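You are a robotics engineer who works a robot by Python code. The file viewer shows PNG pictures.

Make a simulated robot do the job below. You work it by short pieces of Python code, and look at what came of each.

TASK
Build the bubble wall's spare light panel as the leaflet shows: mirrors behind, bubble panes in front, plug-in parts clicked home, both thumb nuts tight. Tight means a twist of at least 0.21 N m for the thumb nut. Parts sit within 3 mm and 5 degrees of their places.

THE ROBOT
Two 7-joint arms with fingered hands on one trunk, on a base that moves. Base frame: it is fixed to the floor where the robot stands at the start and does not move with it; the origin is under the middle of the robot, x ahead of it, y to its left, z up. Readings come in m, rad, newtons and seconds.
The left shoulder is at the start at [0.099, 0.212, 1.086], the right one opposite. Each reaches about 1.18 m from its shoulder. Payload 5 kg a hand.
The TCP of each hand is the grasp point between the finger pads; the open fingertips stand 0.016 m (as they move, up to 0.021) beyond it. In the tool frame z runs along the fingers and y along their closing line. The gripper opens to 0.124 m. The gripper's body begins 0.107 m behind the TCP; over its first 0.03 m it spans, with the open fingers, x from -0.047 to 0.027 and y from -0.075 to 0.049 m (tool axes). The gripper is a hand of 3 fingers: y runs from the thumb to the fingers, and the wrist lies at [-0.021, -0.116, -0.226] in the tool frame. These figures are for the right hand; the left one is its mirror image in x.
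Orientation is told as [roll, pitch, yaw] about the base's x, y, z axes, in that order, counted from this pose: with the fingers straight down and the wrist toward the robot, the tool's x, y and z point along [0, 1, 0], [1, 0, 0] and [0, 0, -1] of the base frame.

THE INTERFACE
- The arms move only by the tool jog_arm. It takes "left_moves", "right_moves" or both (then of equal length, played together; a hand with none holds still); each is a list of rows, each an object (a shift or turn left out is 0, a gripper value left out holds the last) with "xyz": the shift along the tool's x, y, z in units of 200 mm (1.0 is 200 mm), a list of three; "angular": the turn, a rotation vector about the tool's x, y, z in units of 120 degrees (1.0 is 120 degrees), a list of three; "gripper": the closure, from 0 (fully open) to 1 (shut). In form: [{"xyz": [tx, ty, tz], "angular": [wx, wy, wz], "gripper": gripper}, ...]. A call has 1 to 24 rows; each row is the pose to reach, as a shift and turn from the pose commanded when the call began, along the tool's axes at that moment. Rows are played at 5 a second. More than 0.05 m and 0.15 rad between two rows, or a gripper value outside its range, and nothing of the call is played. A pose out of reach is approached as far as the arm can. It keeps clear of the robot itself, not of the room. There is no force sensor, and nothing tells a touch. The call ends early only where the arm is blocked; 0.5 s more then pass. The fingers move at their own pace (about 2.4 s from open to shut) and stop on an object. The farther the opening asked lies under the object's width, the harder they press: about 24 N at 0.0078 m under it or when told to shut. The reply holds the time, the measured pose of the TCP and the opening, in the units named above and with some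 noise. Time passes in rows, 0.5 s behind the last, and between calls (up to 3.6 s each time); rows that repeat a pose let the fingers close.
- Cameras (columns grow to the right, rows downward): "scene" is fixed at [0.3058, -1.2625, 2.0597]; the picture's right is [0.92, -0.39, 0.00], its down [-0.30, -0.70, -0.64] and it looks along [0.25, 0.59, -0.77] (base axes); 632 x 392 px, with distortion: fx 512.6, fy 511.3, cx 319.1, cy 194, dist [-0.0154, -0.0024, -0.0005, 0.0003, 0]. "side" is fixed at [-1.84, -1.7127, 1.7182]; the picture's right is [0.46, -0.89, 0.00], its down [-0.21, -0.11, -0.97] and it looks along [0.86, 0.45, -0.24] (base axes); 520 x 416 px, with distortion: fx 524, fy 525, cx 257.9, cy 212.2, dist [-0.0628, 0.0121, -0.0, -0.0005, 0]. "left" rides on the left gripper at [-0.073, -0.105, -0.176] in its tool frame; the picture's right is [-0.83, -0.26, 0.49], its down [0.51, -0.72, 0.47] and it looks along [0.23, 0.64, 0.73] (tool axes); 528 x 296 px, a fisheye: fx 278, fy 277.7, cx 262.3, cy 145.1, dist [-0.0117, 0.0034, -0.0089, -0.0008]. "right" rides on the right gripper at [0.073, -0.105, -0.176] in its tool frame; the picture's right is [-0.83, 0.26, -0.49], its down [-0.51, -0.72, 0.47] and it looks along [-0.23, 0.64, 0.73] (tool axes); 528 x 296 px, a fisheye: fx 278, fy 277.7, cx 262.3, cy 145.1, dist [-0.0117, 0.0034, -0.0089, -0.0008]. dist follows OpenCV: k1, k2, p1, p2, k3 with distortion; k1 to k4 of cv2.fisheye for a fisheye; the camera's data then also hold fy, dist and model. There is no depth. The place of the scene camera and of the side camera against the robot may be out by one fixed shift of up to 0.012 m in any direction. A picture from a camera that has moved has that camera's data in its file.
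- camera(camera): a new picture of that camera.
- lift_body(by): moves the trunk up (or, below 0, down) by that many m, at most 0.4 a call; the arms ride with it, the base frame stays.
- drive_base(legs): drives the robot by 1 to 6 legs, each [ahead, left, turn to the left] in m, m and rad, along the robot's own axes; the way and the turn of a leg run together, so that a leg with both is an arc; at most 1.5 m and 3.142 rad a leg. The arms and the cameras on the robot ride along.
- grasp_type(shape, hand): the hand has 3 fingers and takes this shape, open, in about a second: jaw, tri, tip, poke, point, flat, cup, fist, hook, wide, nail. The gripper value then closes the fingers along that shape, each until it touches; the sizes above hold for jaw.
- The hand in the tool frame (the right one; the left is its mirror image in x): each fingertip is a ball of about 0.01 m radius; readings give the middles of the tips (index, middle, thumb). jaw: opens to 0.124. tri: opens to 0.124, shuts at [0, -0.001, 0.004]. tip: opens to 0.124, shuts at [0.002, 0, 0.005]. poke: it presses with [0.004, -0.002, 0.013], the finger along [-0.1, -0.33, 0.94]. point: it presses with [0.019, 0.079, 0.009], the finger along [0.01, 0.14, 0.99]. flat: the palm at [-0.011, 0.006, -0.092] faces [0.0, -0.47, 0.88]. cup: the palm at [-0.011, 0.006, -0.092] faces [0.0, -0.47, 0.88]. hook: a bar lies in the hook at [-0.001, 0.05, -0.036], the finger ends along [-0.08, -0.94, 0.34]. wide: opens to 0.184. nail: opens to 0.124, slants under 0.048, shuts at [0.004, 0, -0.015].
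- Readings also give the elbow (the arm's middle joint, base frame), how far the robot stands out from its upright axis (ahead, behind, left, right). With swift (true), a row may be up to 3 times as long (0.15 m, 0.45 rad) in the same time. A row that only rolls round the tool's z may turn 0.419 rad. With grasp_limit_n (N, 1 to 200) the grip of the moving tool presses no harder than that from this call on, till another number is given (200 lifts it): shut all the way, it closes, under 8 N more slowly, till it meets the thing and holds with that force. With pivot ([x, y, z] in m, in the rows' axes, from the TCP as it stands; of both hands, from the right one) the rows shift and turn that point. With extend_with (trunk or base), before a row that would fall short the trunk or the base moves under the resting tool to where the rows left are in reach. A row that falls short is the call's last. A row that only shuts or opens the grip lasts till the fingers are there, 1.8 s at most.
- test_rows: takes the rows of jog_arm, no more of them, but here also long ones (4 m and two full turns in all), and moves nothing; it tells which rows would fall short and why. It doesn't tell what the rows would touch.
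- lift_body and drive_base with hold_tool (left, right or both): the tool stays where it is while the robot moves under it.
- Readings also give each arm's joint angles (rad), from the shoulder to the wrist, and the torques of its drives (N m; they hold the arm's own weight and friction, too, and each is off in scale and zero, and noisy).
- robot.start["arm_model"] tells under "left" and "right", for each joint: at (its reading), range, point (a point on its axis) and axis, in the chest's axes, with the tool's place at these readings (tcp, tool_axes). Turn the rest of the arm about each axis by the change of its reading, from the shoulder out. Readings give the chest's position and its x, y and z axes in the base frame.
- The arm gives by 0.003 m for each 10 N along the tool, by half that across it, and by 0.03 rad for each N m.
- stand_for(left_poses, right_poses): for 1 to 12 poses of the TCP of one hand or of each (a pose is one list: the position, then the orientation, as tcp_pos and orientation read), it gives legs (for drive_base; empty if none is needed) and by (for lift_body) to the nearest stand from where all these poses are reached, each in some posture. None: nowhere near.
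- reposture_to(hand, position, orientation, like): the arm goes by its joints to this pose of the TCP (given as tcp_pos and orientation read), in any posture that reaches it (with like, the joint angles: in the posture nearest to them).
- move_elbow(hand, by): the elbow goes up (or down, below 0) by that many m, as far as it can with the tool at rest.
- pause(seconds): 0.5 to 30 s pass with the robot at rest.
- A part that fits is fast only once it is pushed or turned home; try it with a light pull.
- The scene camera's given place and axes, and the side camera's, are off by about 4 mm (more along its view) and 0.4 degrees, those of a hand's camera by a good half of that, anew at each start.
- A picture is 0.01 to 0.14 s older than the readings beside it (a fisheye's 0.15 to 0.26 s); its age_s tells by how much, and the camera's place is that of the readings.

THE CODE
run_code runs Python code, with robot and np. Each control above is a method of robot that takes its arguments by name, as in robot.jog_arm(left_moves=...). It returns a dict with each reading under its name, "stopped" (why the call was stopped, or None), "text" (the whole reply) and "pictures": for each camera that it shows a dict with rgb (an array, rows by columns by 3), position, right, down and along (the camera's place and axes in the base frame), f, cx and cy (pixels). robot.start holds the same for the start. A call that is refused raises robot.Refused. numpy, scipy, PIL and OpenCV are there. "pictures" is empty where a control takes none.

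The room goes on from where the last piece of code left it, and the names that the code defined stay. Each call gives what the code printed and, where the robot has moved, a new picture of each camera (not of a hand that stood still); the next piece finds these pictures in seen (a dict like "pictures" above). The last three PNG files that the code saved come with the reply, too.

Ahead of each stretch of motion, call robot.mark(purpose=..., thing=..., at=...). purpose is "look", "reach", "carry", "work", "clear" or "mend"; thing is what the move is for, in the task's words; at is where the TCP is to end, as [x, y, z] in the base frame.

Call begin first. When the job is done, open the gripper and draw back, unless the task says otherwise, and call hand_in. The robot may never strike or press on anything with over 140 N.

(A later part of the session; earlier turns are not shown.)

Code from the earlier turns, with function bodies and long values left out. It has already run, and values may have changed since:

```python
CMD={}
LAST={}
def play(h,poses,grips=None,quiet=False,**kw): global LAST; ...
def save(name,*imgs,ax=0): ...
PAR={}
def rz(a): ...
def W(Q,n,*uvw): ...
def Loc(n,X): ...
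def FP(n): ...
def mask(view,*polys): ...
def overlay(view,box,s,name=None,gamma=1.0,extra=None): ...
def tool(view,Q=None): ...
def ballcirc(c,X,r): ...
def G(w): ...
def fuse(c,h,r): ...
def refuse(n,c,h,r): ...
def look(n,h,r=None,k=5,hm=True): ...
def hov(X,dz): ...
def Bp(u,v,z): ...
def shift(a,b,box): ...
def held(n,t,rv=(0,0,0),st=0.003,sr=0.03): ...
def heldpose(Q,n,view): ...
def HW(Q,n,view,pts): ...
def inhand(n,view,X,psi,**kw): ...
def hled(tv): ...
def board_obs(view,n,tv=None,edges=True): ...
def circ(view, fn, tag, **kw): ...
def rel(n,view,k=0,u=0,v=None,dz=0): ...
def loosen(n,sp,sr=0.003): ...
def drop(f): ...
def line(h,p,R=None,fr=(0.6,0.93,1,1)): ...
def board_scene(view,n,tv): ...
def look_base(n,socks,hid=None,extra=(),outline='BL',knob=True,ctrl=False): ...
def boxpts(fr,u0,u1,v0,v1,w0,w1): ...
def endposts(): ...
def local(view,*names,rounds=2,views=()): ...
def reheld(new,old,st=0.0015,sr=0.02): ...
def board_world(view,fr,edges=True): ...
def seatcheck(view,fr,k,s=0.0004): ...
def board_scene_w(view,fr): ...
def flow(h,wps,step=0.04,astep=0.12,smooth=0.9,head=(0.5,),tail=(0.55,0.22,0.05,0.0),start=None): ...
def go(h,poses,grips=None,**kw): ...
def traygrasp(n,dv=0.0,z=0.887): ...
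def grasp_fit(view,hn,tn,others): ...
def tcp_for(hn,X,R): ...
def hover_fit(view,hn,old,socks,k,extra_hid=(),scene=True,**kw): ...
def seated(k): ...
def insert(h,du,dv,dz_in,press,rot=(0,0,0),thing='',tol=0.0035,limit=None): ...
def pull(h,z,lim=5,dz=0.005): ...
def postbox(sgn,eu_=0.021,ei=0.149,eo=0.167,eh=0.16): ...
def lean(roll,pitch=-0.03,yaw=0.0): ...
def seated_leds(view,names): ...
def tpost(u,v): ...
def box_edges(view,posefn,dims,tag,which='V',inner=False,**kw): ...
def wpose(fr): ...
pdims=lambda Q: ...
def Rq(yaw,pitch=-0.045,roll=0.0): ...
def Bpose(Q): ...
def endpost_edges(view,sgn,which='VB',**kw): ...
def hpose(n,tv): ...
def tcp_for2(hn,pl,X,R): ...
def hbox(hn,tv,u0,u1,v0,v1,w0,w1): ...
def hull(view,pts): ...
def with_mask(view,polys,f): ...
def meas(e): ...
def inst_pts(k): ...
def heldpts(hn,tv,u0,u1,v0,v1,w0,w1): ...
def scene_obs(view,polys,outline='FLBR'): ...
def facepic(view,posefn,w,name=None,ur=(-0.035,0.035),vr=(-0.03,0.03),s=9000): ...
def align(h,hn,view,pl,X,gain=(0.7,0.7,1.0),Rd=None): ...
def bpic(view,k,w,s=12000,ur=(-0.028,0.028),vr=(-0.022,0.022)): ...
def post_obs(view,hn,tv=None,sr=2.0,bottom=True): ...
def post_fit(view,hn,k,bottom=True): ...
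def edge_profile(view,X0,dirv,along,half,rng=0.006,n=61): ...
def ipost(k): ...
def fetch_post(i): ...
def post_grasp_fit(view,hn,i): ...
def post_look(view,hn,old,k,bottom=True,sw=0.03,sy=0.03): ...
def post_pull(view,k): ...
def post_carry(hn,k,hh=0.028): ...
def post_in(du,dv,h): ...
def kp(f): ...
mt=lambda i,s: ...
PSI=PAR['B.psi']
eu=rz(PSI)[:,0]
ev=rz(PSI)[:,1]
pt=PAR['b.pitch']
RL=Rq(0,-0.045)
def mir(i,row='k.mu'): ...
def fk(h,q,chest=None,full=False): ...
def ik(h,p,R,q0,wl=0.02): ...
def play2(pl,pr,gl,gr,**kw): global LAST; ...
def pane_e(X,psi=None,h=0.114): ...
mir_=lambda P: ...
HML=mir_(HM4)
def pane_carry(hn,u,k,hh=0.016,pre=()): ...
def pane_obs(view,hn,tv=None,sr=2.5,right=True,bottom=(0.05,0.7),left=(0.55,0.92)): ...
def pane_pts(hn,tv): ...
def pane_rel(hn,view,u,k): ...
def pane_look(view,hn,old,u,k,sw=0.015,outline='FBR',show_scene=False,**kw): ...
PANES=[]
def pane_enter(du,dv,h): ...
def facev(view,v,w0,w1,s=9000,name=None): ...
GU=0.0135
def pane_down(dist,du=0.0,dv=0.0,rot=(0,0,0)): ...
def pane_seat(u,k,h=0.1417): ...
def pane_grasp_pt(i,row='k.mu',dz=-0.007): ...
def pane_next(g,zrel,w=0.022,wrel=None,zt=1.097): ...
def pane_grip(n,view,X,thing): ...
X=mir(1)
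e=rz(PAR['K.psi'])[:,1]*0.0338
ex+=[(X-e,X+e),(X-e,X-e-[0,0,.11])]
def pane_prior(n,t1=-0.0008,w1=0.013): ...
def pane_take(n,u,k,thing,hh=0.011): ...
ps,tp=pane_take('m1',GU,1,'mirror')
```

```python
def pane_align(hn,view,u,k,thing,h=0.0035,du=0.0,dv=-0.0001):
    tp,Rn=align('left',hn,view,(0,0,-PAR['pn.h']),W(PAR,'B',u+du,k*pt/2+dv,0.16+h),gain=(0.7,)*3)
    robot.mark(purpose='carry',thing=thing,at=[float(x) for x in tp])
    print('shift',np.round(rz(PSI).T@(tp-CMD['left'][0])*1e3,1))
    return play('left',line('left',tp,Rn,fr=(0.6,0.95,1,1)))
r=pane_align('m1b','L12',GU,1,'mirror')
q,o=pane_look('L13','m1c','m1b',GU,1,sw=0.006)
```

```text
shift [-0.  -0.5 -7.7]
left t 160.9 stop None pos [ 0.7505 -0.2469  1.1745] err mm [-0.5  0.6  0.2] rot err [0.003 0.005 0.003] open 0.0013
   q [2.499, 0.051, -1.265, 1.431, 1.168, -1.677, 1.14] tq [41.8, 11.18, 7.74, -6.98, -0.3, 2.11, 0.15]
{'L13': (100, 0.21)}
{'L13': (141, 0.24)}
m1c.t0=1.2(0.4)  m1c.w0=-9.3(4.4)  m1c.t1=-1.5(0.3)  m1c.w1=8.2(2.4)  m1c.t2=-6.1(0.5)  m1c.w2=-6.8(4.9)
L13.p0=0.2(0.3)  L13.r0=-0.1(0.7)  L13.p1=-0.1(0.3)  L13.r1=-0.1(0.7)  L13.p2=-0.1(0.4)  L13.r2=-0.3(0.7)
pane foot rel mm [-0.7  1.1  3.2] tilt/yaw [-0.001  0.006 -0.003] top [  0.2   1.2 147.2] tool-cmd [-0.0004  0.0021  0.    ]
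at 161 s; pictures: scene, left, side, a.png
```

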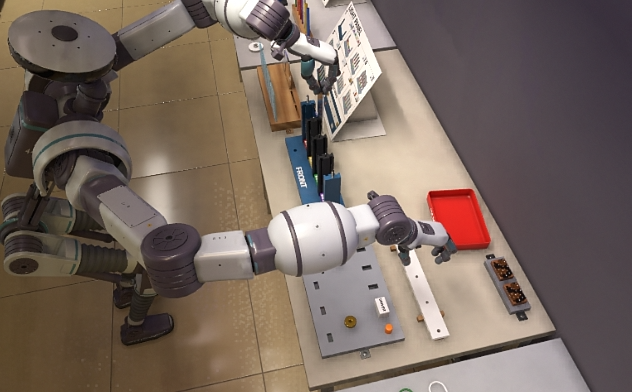

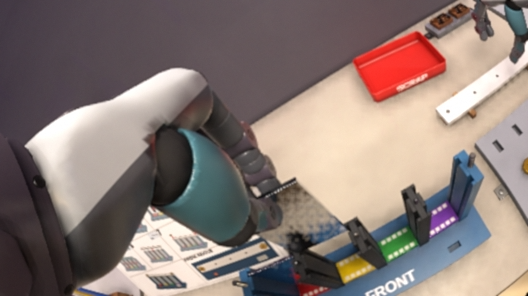

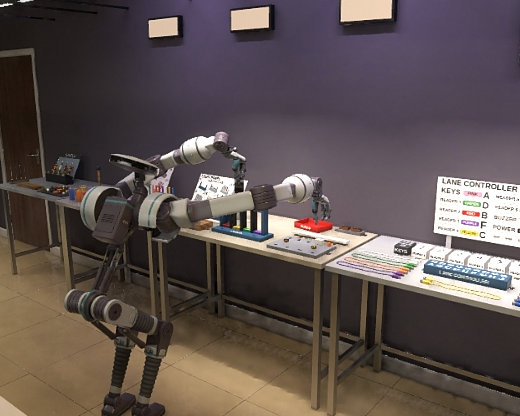

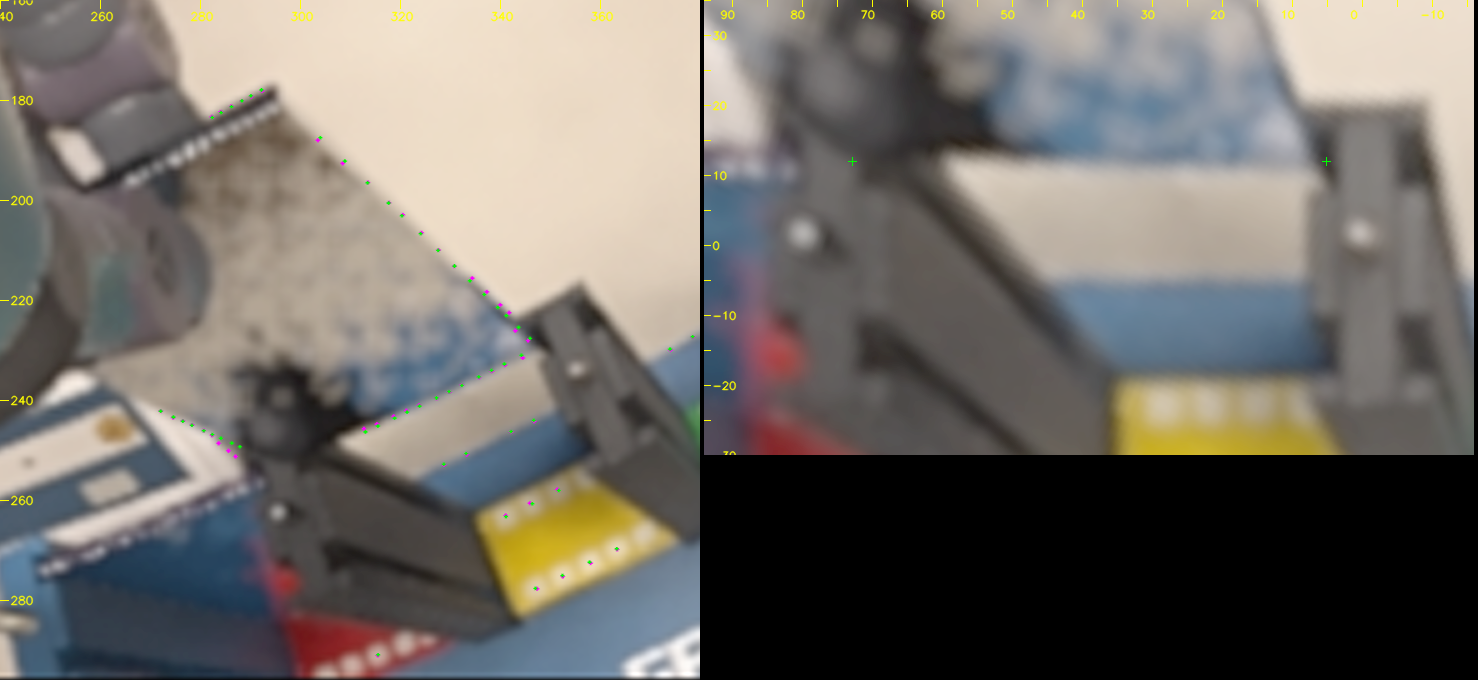

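```python
def pane_insert(du,dv,h,zend,thing,rot=(0,0,0),du2=0,dv2=0):
    p0,Rc=CMD['left'];robot.mark(purpose='carry',thing=thing,at=[float(p0[0]),float(p0[1]),float(zend)])
    if not pane_enter(du,dv,h): print('CAUGHT');return False
    r=pane_down(CMD['left'][0][2]-zend,du2,dv2,rot);print('z',r['left_tcp_pos'][2]);return True
ok=pane_insert(0.0005,-0.0013,0.0032,1.0235,'mirror')
look('L14','left',hm=False)
save('a.png',overlay('L14',(200,130,400,296),5,gamma=0.6,extra=pane_seat(GU,1,0.145)))
```

```text
left t 162.4 stop None pos [ 0.7492 -0.2486  1.163 ] err mm [-2.   0.3 -0.1] rot err [0.    0.005 0.003] open 0.0013
   q [2.485, 0.051, -1.271, 1.445, 1.157, -1.672, 1.15] tq [43.31, 9.46, 7.42, -6.75, -0.57, 1.8, 0.27]
z err -8.496709196537111e-05
left t 165.3 stop None pos [ 0.7488 -0.2488  1.0261] err mm [-2.4  0.1  2.6] rot err [0.    0.004 0.003] open 0.0019
   q [2.328, 0.098, -1.386, 1.599, 1.031, -1.588, 1.276] tq [41.3, 6.27, 7.58, -5.18, 0.02, 1.66, 0.12]
z 1.0261
at 165 s; pictures: scene, left, side, a.png
```

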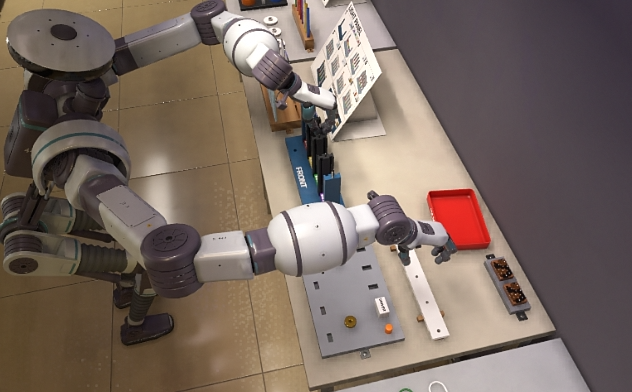

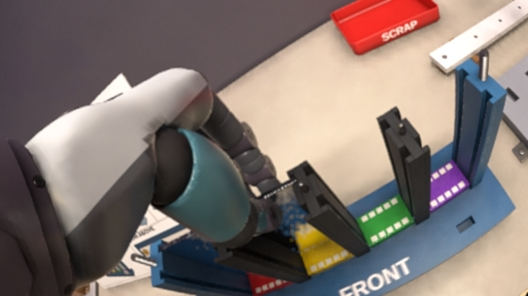

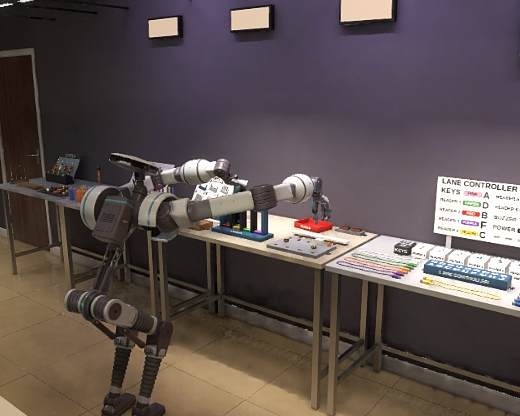

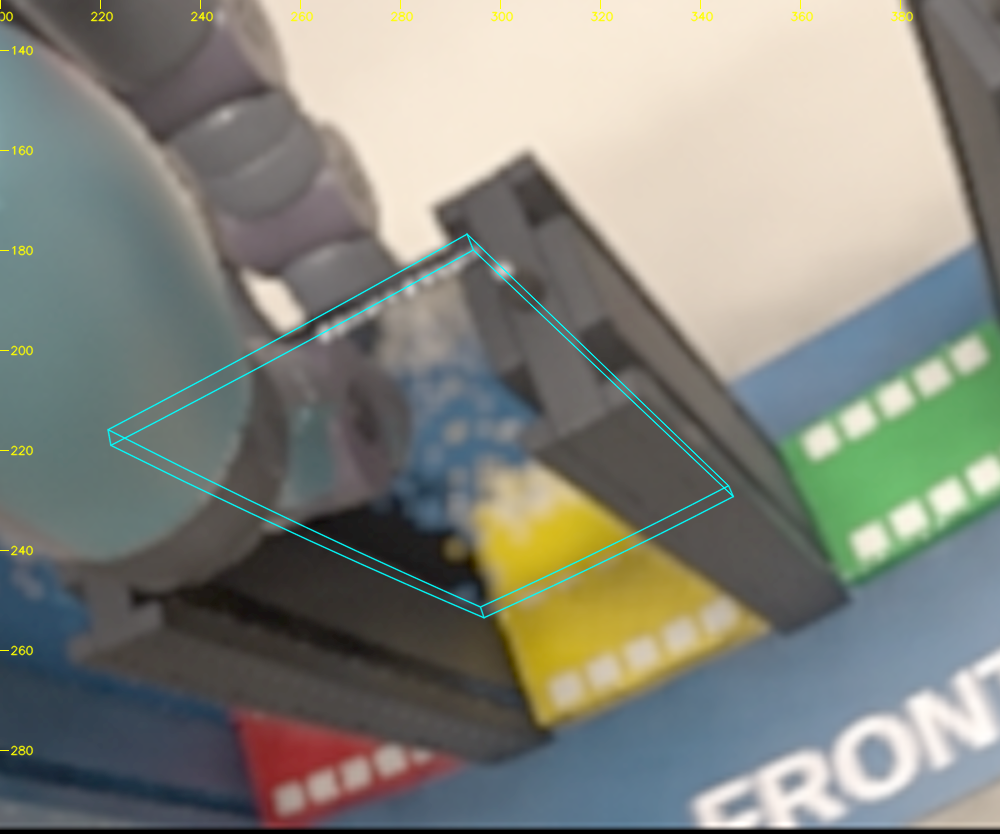

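```python
PANES.append((GU,1))
def pane_release_next(g,zrel,thing,nxt,w=0.022,wrel=0.016):
    ps,gr=pane_next(g,zrel,w)
    robot.mark(purpose='clear',thing=thing,at=[float(x) for x in ps[1][0]])
    r=play('left',ps[:2],[None,G(wrel)])
    robot.mark(purpose='reach',thing=nxt,at=[float(x) for x in g])
    return go('left',ps[2:],gr[2:])
def rack_view(view,i,row='k.mu'):
    look(view,'left',hm=False);mask(view,HML)
    X=mir(i,row);e=rz(PAR['K.psi'])[:,1]*0.0338
    save('a.png',overlay(view,(200,140,380,296),5,gamma=0.7,extra=[(X-e,X+e),(X-e,X-e-[0,0,.11])]))
r=pane_release_next(pane_grasp_pt(2),1.0258,'mirror','mirror')
rack_view('L15',2)
```

```text
left t 166.6 stop None pos [ 0.7503 -0.247   1.0254] err mm [-0.9  1.9 -0.4] rot err [0.002 0.005 0.002] open 0.0179
   q [2.33, 0.096, -1.384, 1.595, 1.033, -1.588, 1.272] tq [42.23, 9.13, 9.32, -6.4, -0.36, 1.92, -0.19]
left t 170.7 stop None pos [0.7972 0.1631 0.9914] err mm [-0.5  0.3 -1. ] rot err [0.    0.001 0.004] open 0.0227
   q [2.187, 0.869, -1.269, 1.906, 1.14, -1.386, 0.846] tq [37.7, 6.27, 8.7, -3.69, -0.37, 2.24, -0.04]
at 171 s; pictures: scene, left, side, a.png
```

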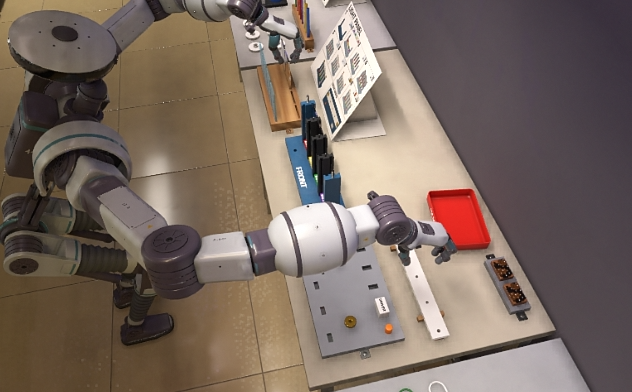

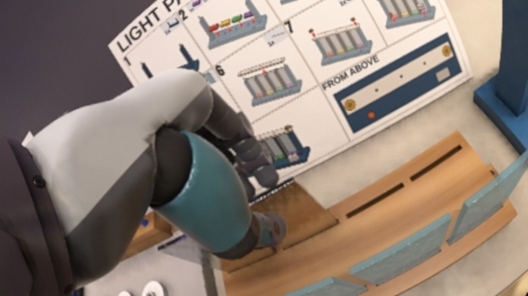

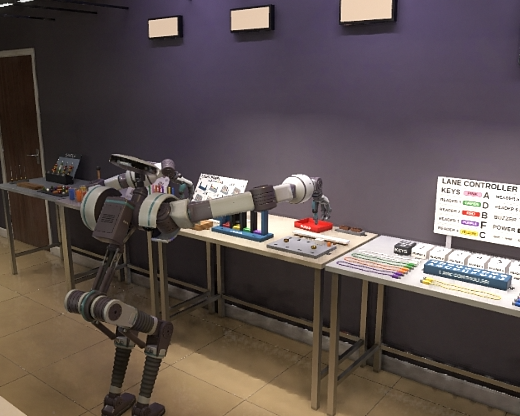

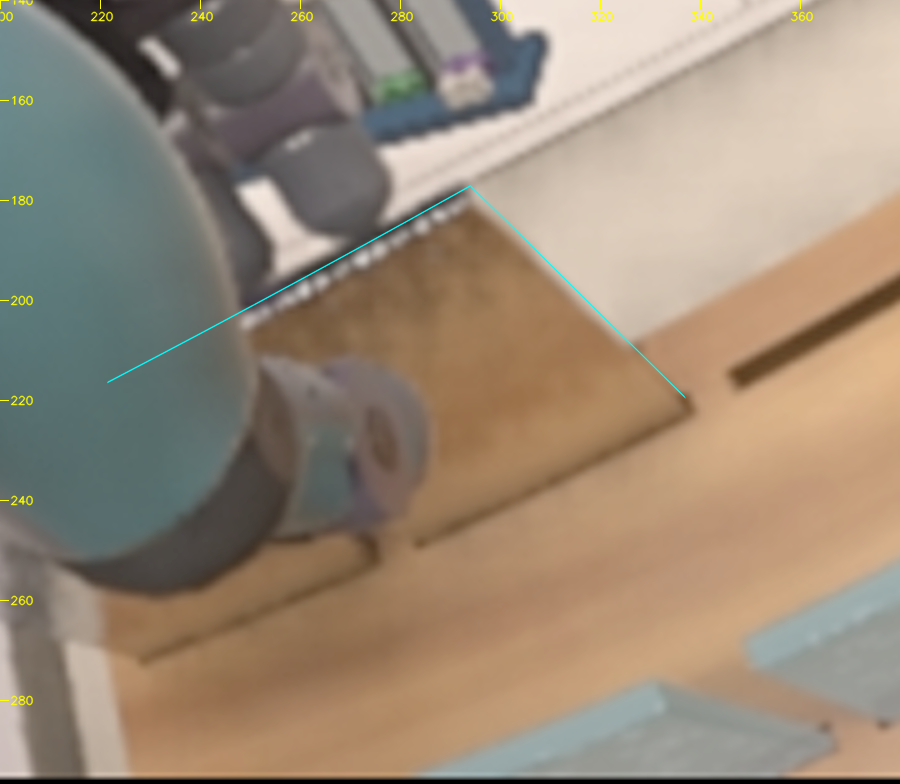

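```python
print(LAST['right_elbow'],LAST['left_elbow'])
r=pane_grip('m2','L16',mir(2),'mirror')
assert r['left_opening']<0.004
pane_prior('m2',-0.0012,0.010)
ps,tp=pane_take('m2',GU,-1,'mirror')
print(len(ps),np.round([Loc('B',p)[[1,2]]-[0,0.138] for p,R in ps],3).tolist())
robot.mark(purpose='carry',thing='mirror',at=[float(x) for x in tp])
r=go('left',ps)
q,o=pane_look('L17','m2b','m2',GU,-1)
```

```text
[0.2606, -0.654, 1.1941] [0.4361, 0.5538, 1.0898]
left t 172.7 stop None pos [0.7972 0.1628 0.9917] err mm [-0.9  0.  -0.7] rot err [0.    0.001 0.004] open 0.0022
   q [2.187, 0.871, -1.267, 1.908, 1.14, -1.386, 0.846] tq [39.49, 4.57, 10.8, -2.87, -0.12, 2.29, 0.27]
t [1.9, -0.1, -7.0]
26 [[0.449, -0.014], [0.449, -0.002], [0.449, 0.02], [0.449, 0.053], [0.449, 0.091], [0.449, 0.129], [0.439, 0.161], [0.412, 0.184], [0.377, 0.195], [0.339, 0.197], [0.301, 0.197], [0.263, 0.197], [0.225, 0.197], [0.187, 0.197], [0.149, 0.197], [0.111, 0.197], [0.073, 0.197], [0.035, 0.197], [-0.002, 0.196], [-0.028, 0.19], [-0.039, 0.179], [-0.04, 0.173], [-0.04, 0.171], [-0.04, 0.17], [-0.04, 0.17], [-0.04, 0.17]]
left t 179.7 stop None pos [ 0.7375 -0.323   1.1811] err mm [ 0.2  0.9 -0.1] rot err [0.    0.001 0.004] open 0.0008
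   q [2.677, -0.073, -1.478, 1.281, 1.368, -1.504, 1.204] tq [40.53, 16.65, 8.63, -9.68, -0.56, 1.75, 0.32]
{'L17': (86, 0.15)}
{'L17': (128, 0.19)}
m2b.t0=1.7(0.4)  m2b.w0=3.8(6.0)  m2b.t1=-2.0(0.4)  m2b.w1=14.2(2.9)  m2b.t2=-6.9(0.5)  m2b.w2=10.5(8.2)
L17.p0=0.6(0.3)  L17.r0=-0.2(0.7)  L17.p1=-0.3(0.3)  L17.r1=-0.5(0.7)  L17.p2=-0.1(0.5)  L17.r2=-0.2(0.8)
pane foot rel mm [-0.8  1.5 10.5] tilt/yaw [0.003 0.015 0.014] top [  1.4   1.1 154.5] tool-cmd [ 0.0009  0.0007 -0.0005]
at 180 s; pictures: scene, left, side, a.png
```

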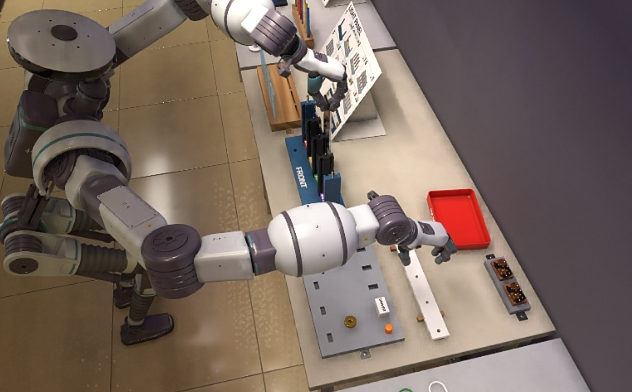

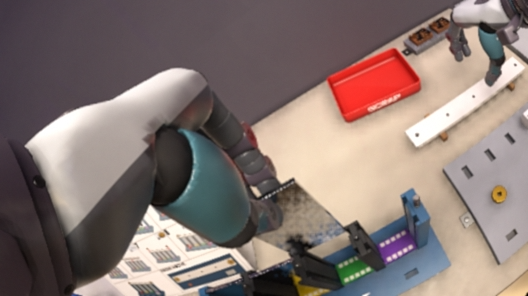

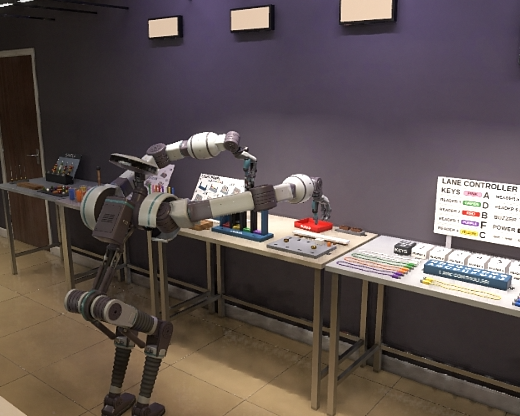

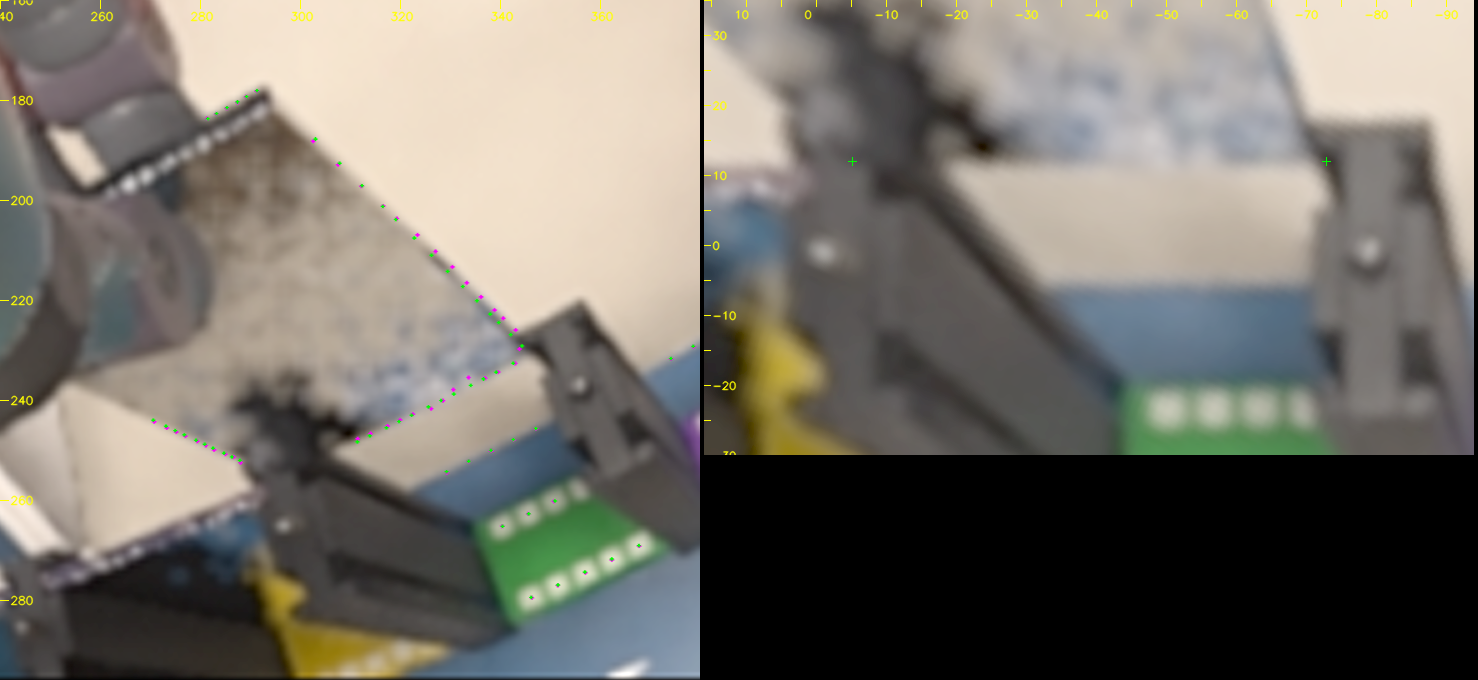

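```python
r=pane_align('m2b','L17',GU,-1,'mirror',dv=-0.0003)
q,o=pane_look('L18','m2c','m2b',GU,-1,sw=0.006)
```

```text
shift [-0.7 -1.5 -7. ]
left t 180.6 stop None pos [ 0.7349 -0.3254  1.1751] err mm [-1.5 -0.1  0.8] rot err [0.001 0.005 0.005] open 0.0011
   q [2.67, -0.066, -1.48, 1.302, 1.356, -1.494, 1.215] tq [40.3, 18.47, 6.79, -10.64, -0.5, 1.72, 0.05]
{'L18': (86, 0.16)}
{'L18': (126, 0.23)}
m2c.t0=1.7(0.3)  m2c.w0=5.7(3.9)  m2c.t1=-1.8(0.3)  m2c.w1=23.3(2.5)  m2c.t2=-7.4(0.5)  m2c.w2=18.3(5.1)
L18.p0=1.1(0.3)  L18.r0=-0.5(0.7)  L18.p1=-0.6(0.3)  L18.r1=-0.9(0.7)  L18.p2=-0.1(0.5)  L18.r2=-0.3(0.8)
pane foot rel mm [-1.7  0.1  5.2] tilt/yaw [0.004 0.016 0.014] top [  0.6  -0.4 149.2] tool-cmd [0.0006 0.0008 0.0008]
at 181 s; pictures: scene, left, side, a.png
```

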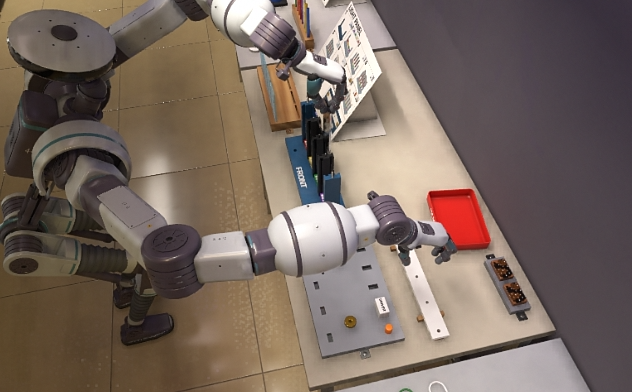

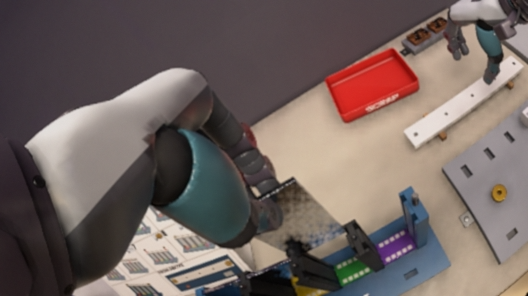

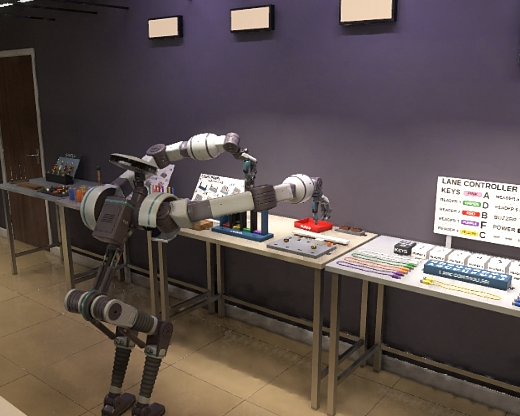

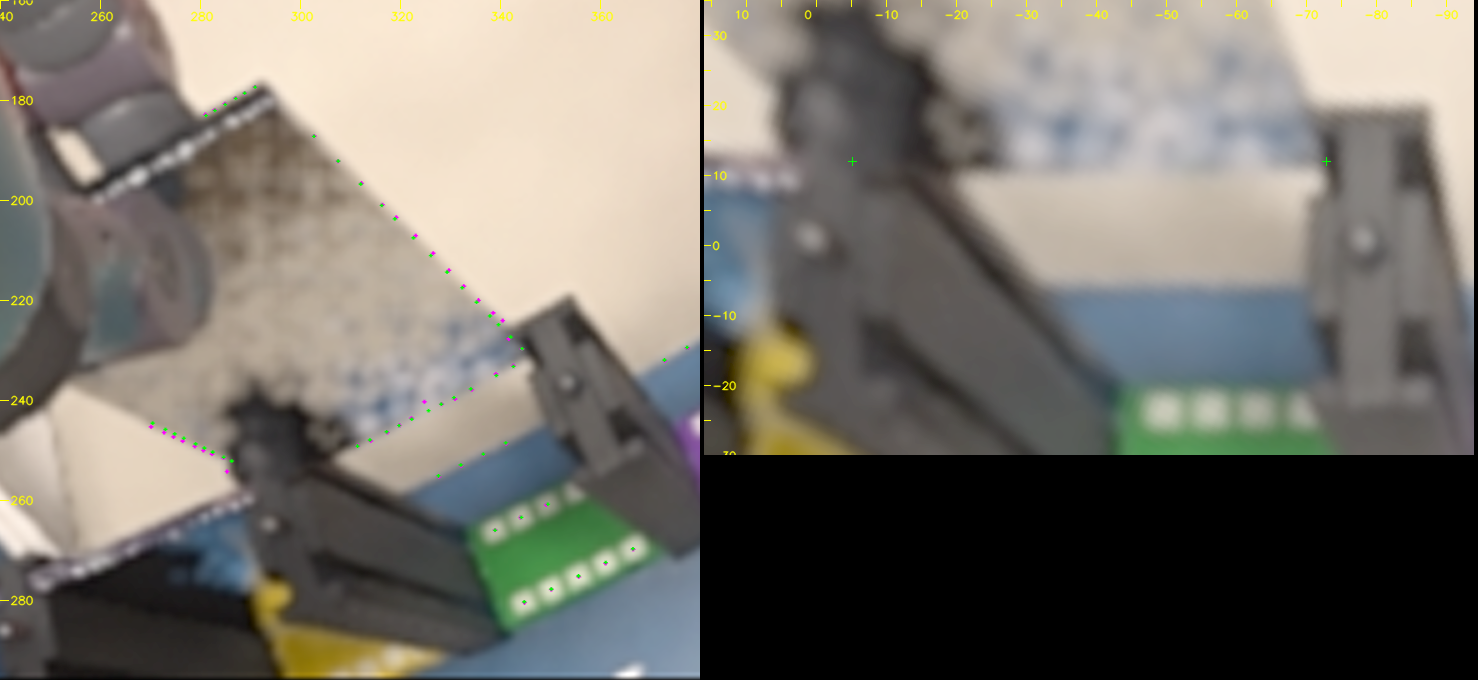

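```python
ok=pane_insert(0.0018,-0.0002,0.0052,1.0225,'mirror',du2=-0.0008)
look('L19','left',hm=False)
save('a.png',overlay('L19',(200,130,400,296),5,gamma=0.6,extra=pane_seat(GU,-1,0.145)))
```

```text
left t 182.1 stop None pos [ 0.7362 -0.3275  1.1623] err mm [-1.9 -1.7  1.2] rot err [0.001 0.005 0.005] open 0.0011
   q [2.655, -0.068, -1.487, 1.316, 1.342, -1.489, 1.229] tq [40.05, 17.22, 6.85, -10.21, -0.67, 1.97, -0.02]
z err 0.0012247472135740178
left t 185.0 stop None pos [ 0.7359 -0.326   1.0244] err mm [-1.4 -0.3  1.9] rot err [-0.001  0.003  0.006] open 0.0015
   q [2.525, -0.038, -1.606, 1.473, 1.213, -1.396, 1.389] tq [37.64, 11.55, 7.21, -8.69, -0.04, 1.55, 0.08]
z 1.0244
at 185 s; pictures: scene, left, side, a.png
```

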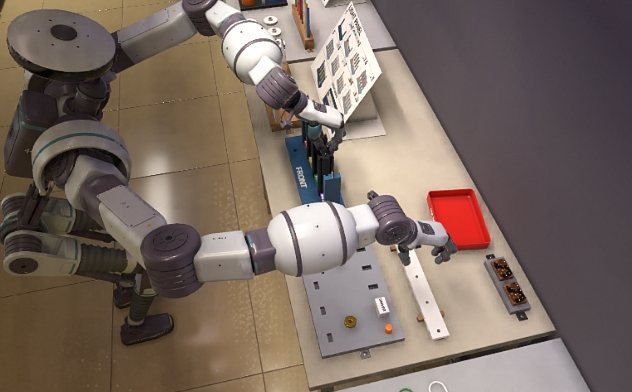

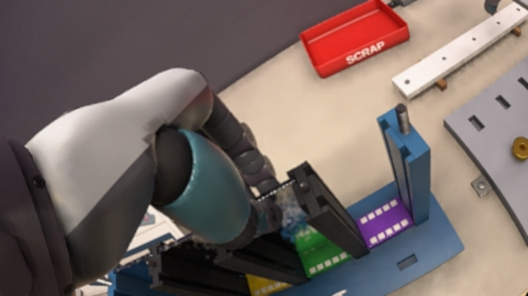

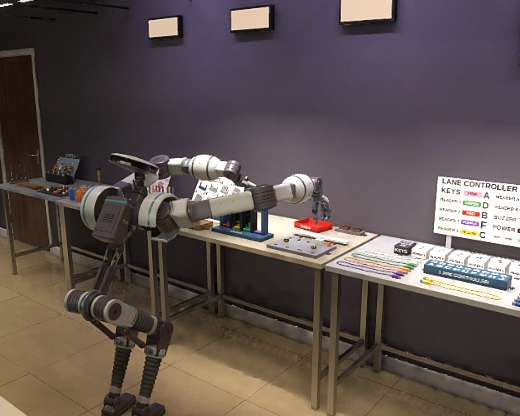

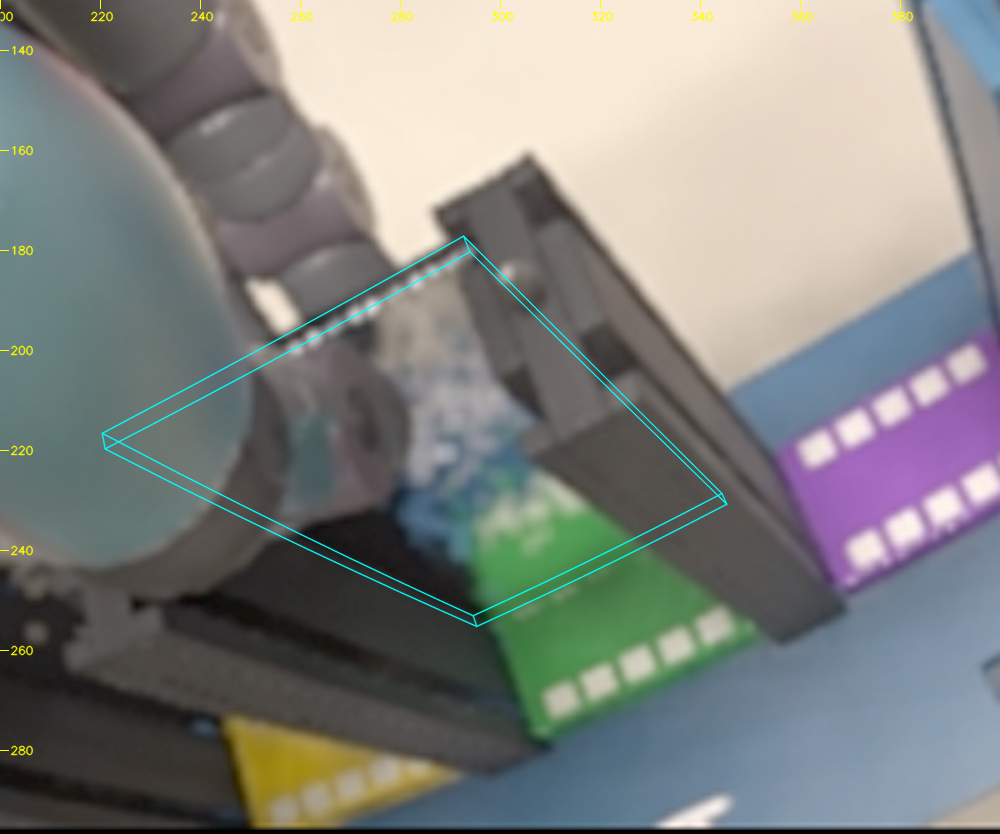

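```python
PANES.append((GU,-1))
def pane_next(g,zrel,w=0.022,wrel=None,zt=1.097):
    p0,Rc=CMD['left'];a=p0.copy();a[2]=zrel
    pre=[(a,Rc),(a,Rc)]
    b=a.copy();b[2]=zt;vb=Loc('B',b)[1]
    c=b+ev*(0.185-vb)
    d=g.copy();d[2]=g[2]+0.045
    for st in(0.04,0.044,0.048):
        f=flow('left',[(b,RL),(c,RL),(d,RL),(hov(g,0.012),RL,0.6),(g,RL,0.4)],step=st,head=(0.3,0.7),tail=(0.55,0.22,0.05,0),smooth=0.8,start=(a,Rc))
        if len(f)<=24: break
    ps=pre+f;print('rows',len(f))
    return ps,[G(w)]*len(ps)
r=pane_release_next(pane_grasp_pt(3),1.0245,'mirror','mirror')
rack_view('L20',3)
```

```text
rows 23
left t 186.3 stop None pos [ 0.7355 -0.3265  1.0236] err mm [-1.8 -0.8 -0.9] rot err [-0.     0.004  0.003] open 0.0177
   q [2.525, -0.038, -1.606, 1.473, 1.213, -1.396, 1.388] tq [42.31, 13.15, 9.14, -8.19, -0.49, 1.73, 0.2]
left t 190.9 stop None pos [0.8099 0.2413 0.991 ] err mm [-1.6  0.1 -1.4] rot err [-0.001 -0.001  0.006] open 0.0225
   q [2.423, 1.002, -1.583, 1.861, 1.278, -1.176, 0.757] tq [36.51, -0.29, 11.12, -6.25, -0.19, 2.06, -0.04]
at 191 s; pictures: scene, left, side, a.png
```

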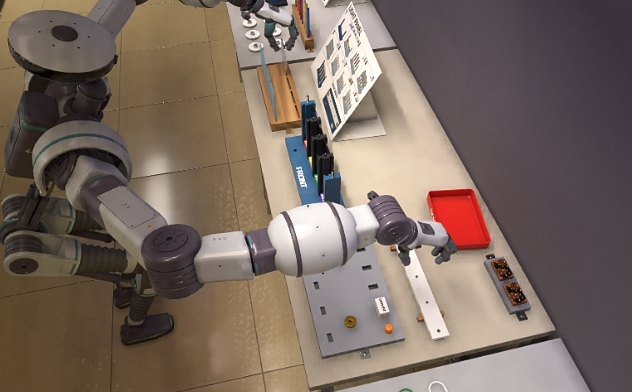

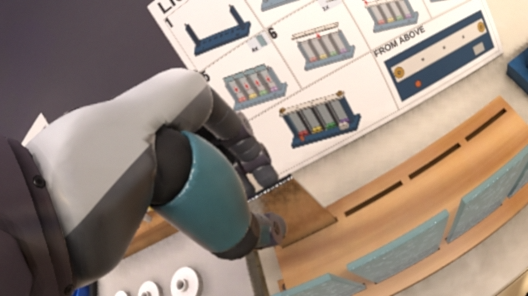

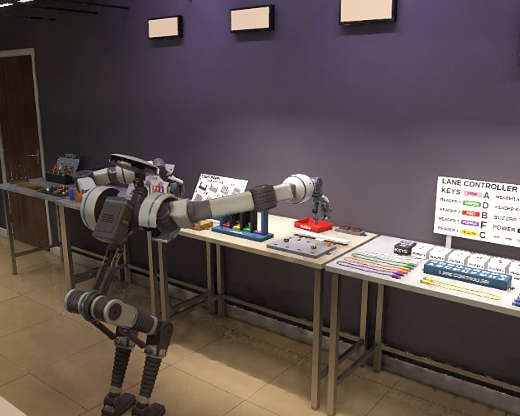

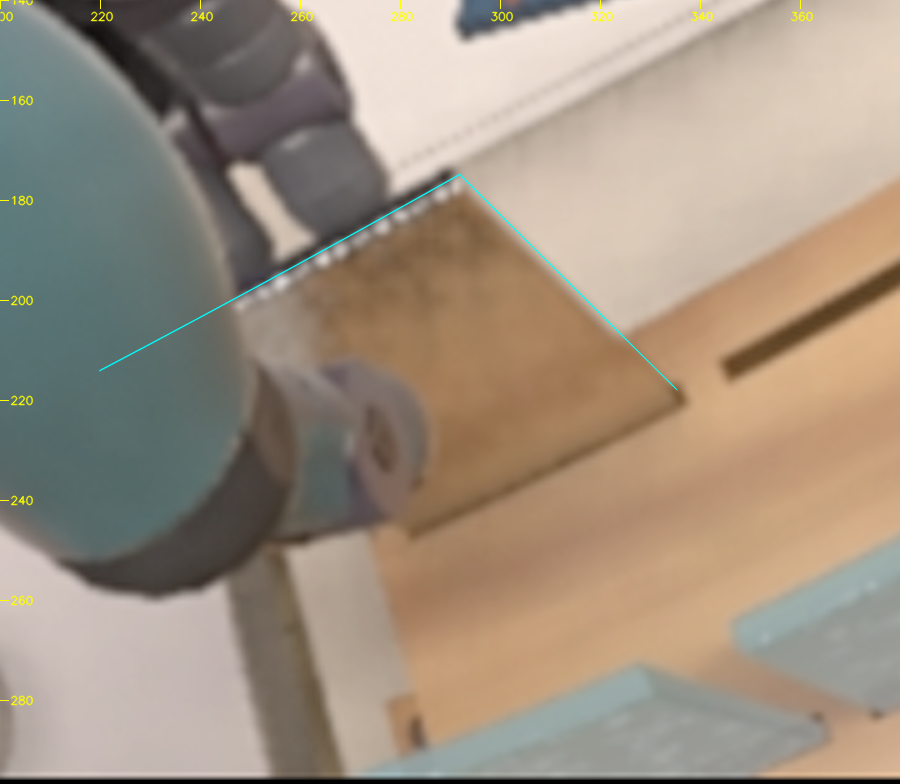

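```python
def pane_take(n,u,k,thing,hh=0.011,lifted=0.0):
    p0,Rc=CMD['left'];tp=tcp_for2(n,(0,0,-PAR['pn.h']),W(PAR,'B',u,k*pt/2,0.16+hh),RL);zt=tp[2]-hh+0.038
    a=p0.copy();a[2]=zt-0.035
    b=p0-0.06*ev;b[2]=zt
    wp=([] if lifted else [(hov(p0,0.035),RL,0.45)])+[(a,RL),(b,RL),(np.r_[tp[:2]+0.02*ev[:2],zt],RL),(hov(tp,0.012),RL,0.5),(tp,RL,0.3)]
    for st in(0.04,0.044,0.047,0.049):
        ps=flow('left',wp,step=st,head=(0.3,0.7) if not lifted else (0.45,),tail=(0.55,0.22,0.05,0,0),smooth=0.8)
        if len(ps)<=24: break
    print('rows',len(ps),st)
    return ps,tp
r=pane_grip('m3','L21',mir(3),'mirror')
assert r['left_opening']<0.004
pane_prior('m3',-0.0013,0.012)
p0=CMD['left'][0].copy()
ps,tp=pane_take('m3',GU,-3,'mirror')
robot.mark(purpose='carry',thing='mirror',at=[float(x) for x in tp])
if len(ps)>24:
    play('left',[(hov(p0,d),RL) for d in(0.005,0.016,0.030,0.038)],quiet=True)
    ps,tp=pane_take('m3',GU,-3,'mirror',lifted=1)
print(len(ps),np.round([Loc('B',p)[[1,2]]-[0,0.138] for p,R in ps],3).tolist())
r=go('left',ps)
q,o=pane_look('L22','m3b','m3',GU,-3)
```

```text
left t 192.9 stop None pos [0.8102 0.2406 0.9914] err mm [-1.7 -0.5 -1. ] rot err [-0.001 -0.001  0.004] open 0.0021
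   q [2.416, 1.0, -1.59, 1.859, 1.271, -1.166, 0.759] tq [33.97, -0.74, 9.95, -6.99, -0.17, 2.26, -0.12]
t [2.6, 0.8, -7.9]
rows 25 0.049
rows 24 0.047
24 [[0.529, 0.04], [0.529, 0.085], [0.528, 0.13], [0.513, 0.166], [0.477, 0.188], [0.434, 0.196], [0.389, 0.196], [0.344, 0.196], [0.299, 0.196], [0.254, 0.196], [0.209, 0.196], [0.163, 0.196], [0.118, 0.196], [0.073, 0.196], [0.028, 0.196], [-0.017, 0.196], [-0.062, 0.196], [-0.098, 0.192], [-0.116, 0.18], [-0.119, 0.173], [-0.119, 0.17], [-0.119, 0.169], [-0.119, 0.169], [-0.119, 0.169]]
left t 199.0 stop None pos [ 0.7239 -0.4013  1.1804] err mm [-0.1  0.4  0.1] rot err [-0.001 -0.001  0.004] open 0.0016
   q [2.695, -0.243, -1.496, 1.1, 1.382, -1.487, 1.196] tq [40.93, 24.03, 7.75, -10.48, -0.66, 1.88, 0.2]
{'L22': (50, 0.14)}
{'L22': (94, 0.19)}
m3b.t0=2.8(0.4)  m3b.w0=8.7(5.0)  m3b.t1=-1.2(0.4)  m3b.w1=17.8(2.6)  m3b.t2=-8.1(0.5)  m3b.w2=21.4(7.4)
L22.p0=0.0(0.4)  L22.r0=-0.2(0.7)  L22.p1=-0.3(0.3)  L22.r1=-0.0(0.7)  L22.p2=0.0(0.6)  L22.r2=-0.1(0.8)
pane foot rel mm [-0.9  2.3 11.9] tilt/yaw [0.009 0.02  0.026] top [  2.    1.1 155.9] tool-cmd [0.0001 0.0006 0.0007]
at 199 s; pictures: scene, left, side, a.png
```

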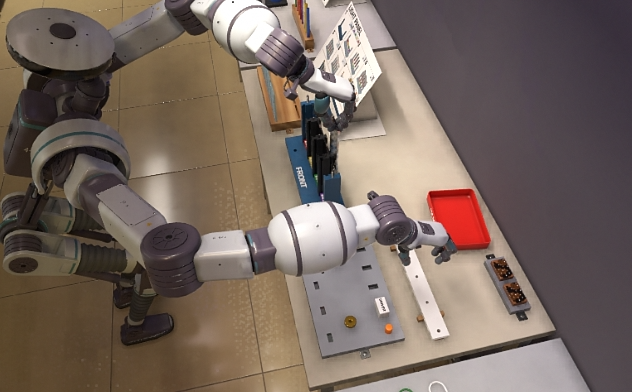

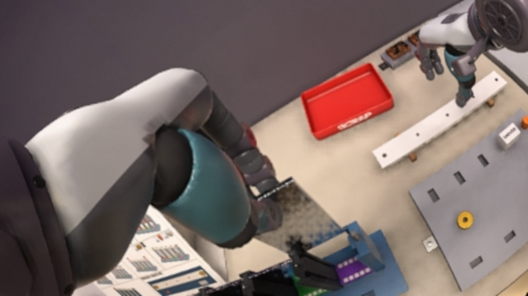

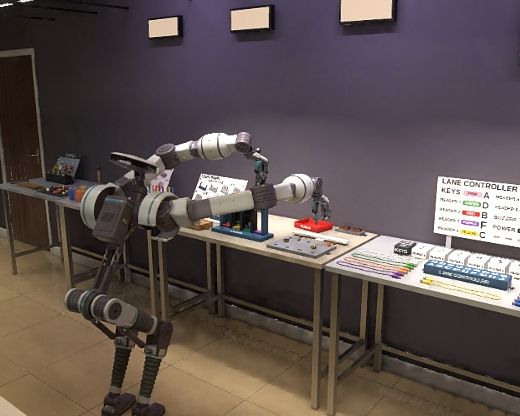

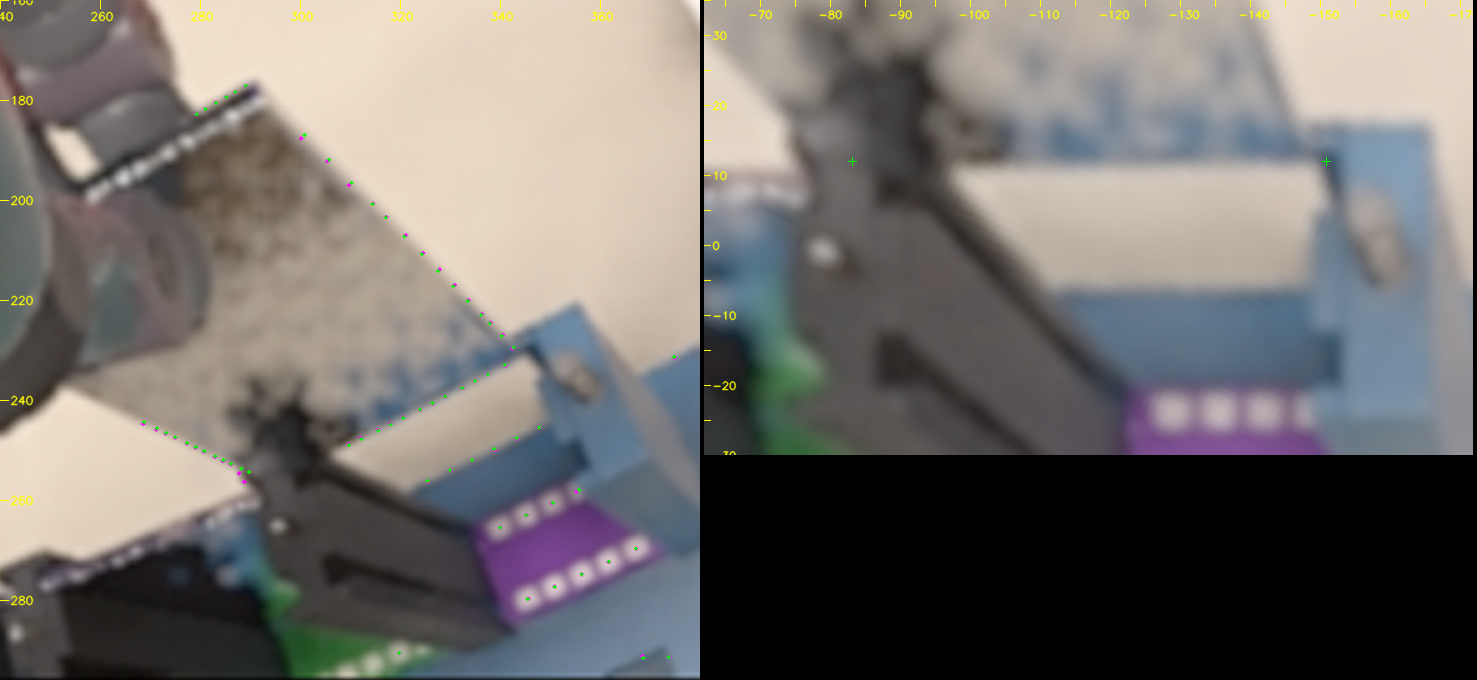

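```python
r=pane_align('m3b','L22',GU,-3,'mirror',du=0.0007,dv=-0.0001)
q,o=pane_look('L23','m3c','m3b',GU,-3,sw=0.008)
```

```text
shift [-0.3 -1.6 -8.3]
left t 199.9 stop None pos [ 0.7224 -0.4024  1.1715] err mm [-1.   0.9 -0.5] rot err [ 0.005  0.    -0.   ] open 0.0016
   q [2.683, -0.23, -1.499, 1.131, 1.365, -1.466, 1.203] tq [38.5, 20.47, 5.69, -10.63, -0.38, 1.9, -0.03]
{'L23': (46, 0.16)}
{'L23': (90, 0.24)}
m3c.t0=2.8(0.4)  m3c.w0=6.7(4.5)  m3c.t1=-1.3(0.3)  m3c.w1=18.9(2.5)  m3c.t2=-8.2(0.5)  m3c.w2=23.6(5.9)
L23.p0=0.2(0.4)  L23.r0=-0.5(0.7)  L23.p1=-0.6(0.3)  L23.r1=-0.1(0.7)  L23.p2=0.0(0.6)  L23.r2=-0.2(0.8)
pane foot rel mm [0.1 0.4 2.9] tilt/yaw [0.005 0.007 0.007] top [  1.   -0.3 146.9] tool-cmd [-0.0003  0.0008 -0.0001]
at 200 s; pictures: scene, left, side, a.png
```

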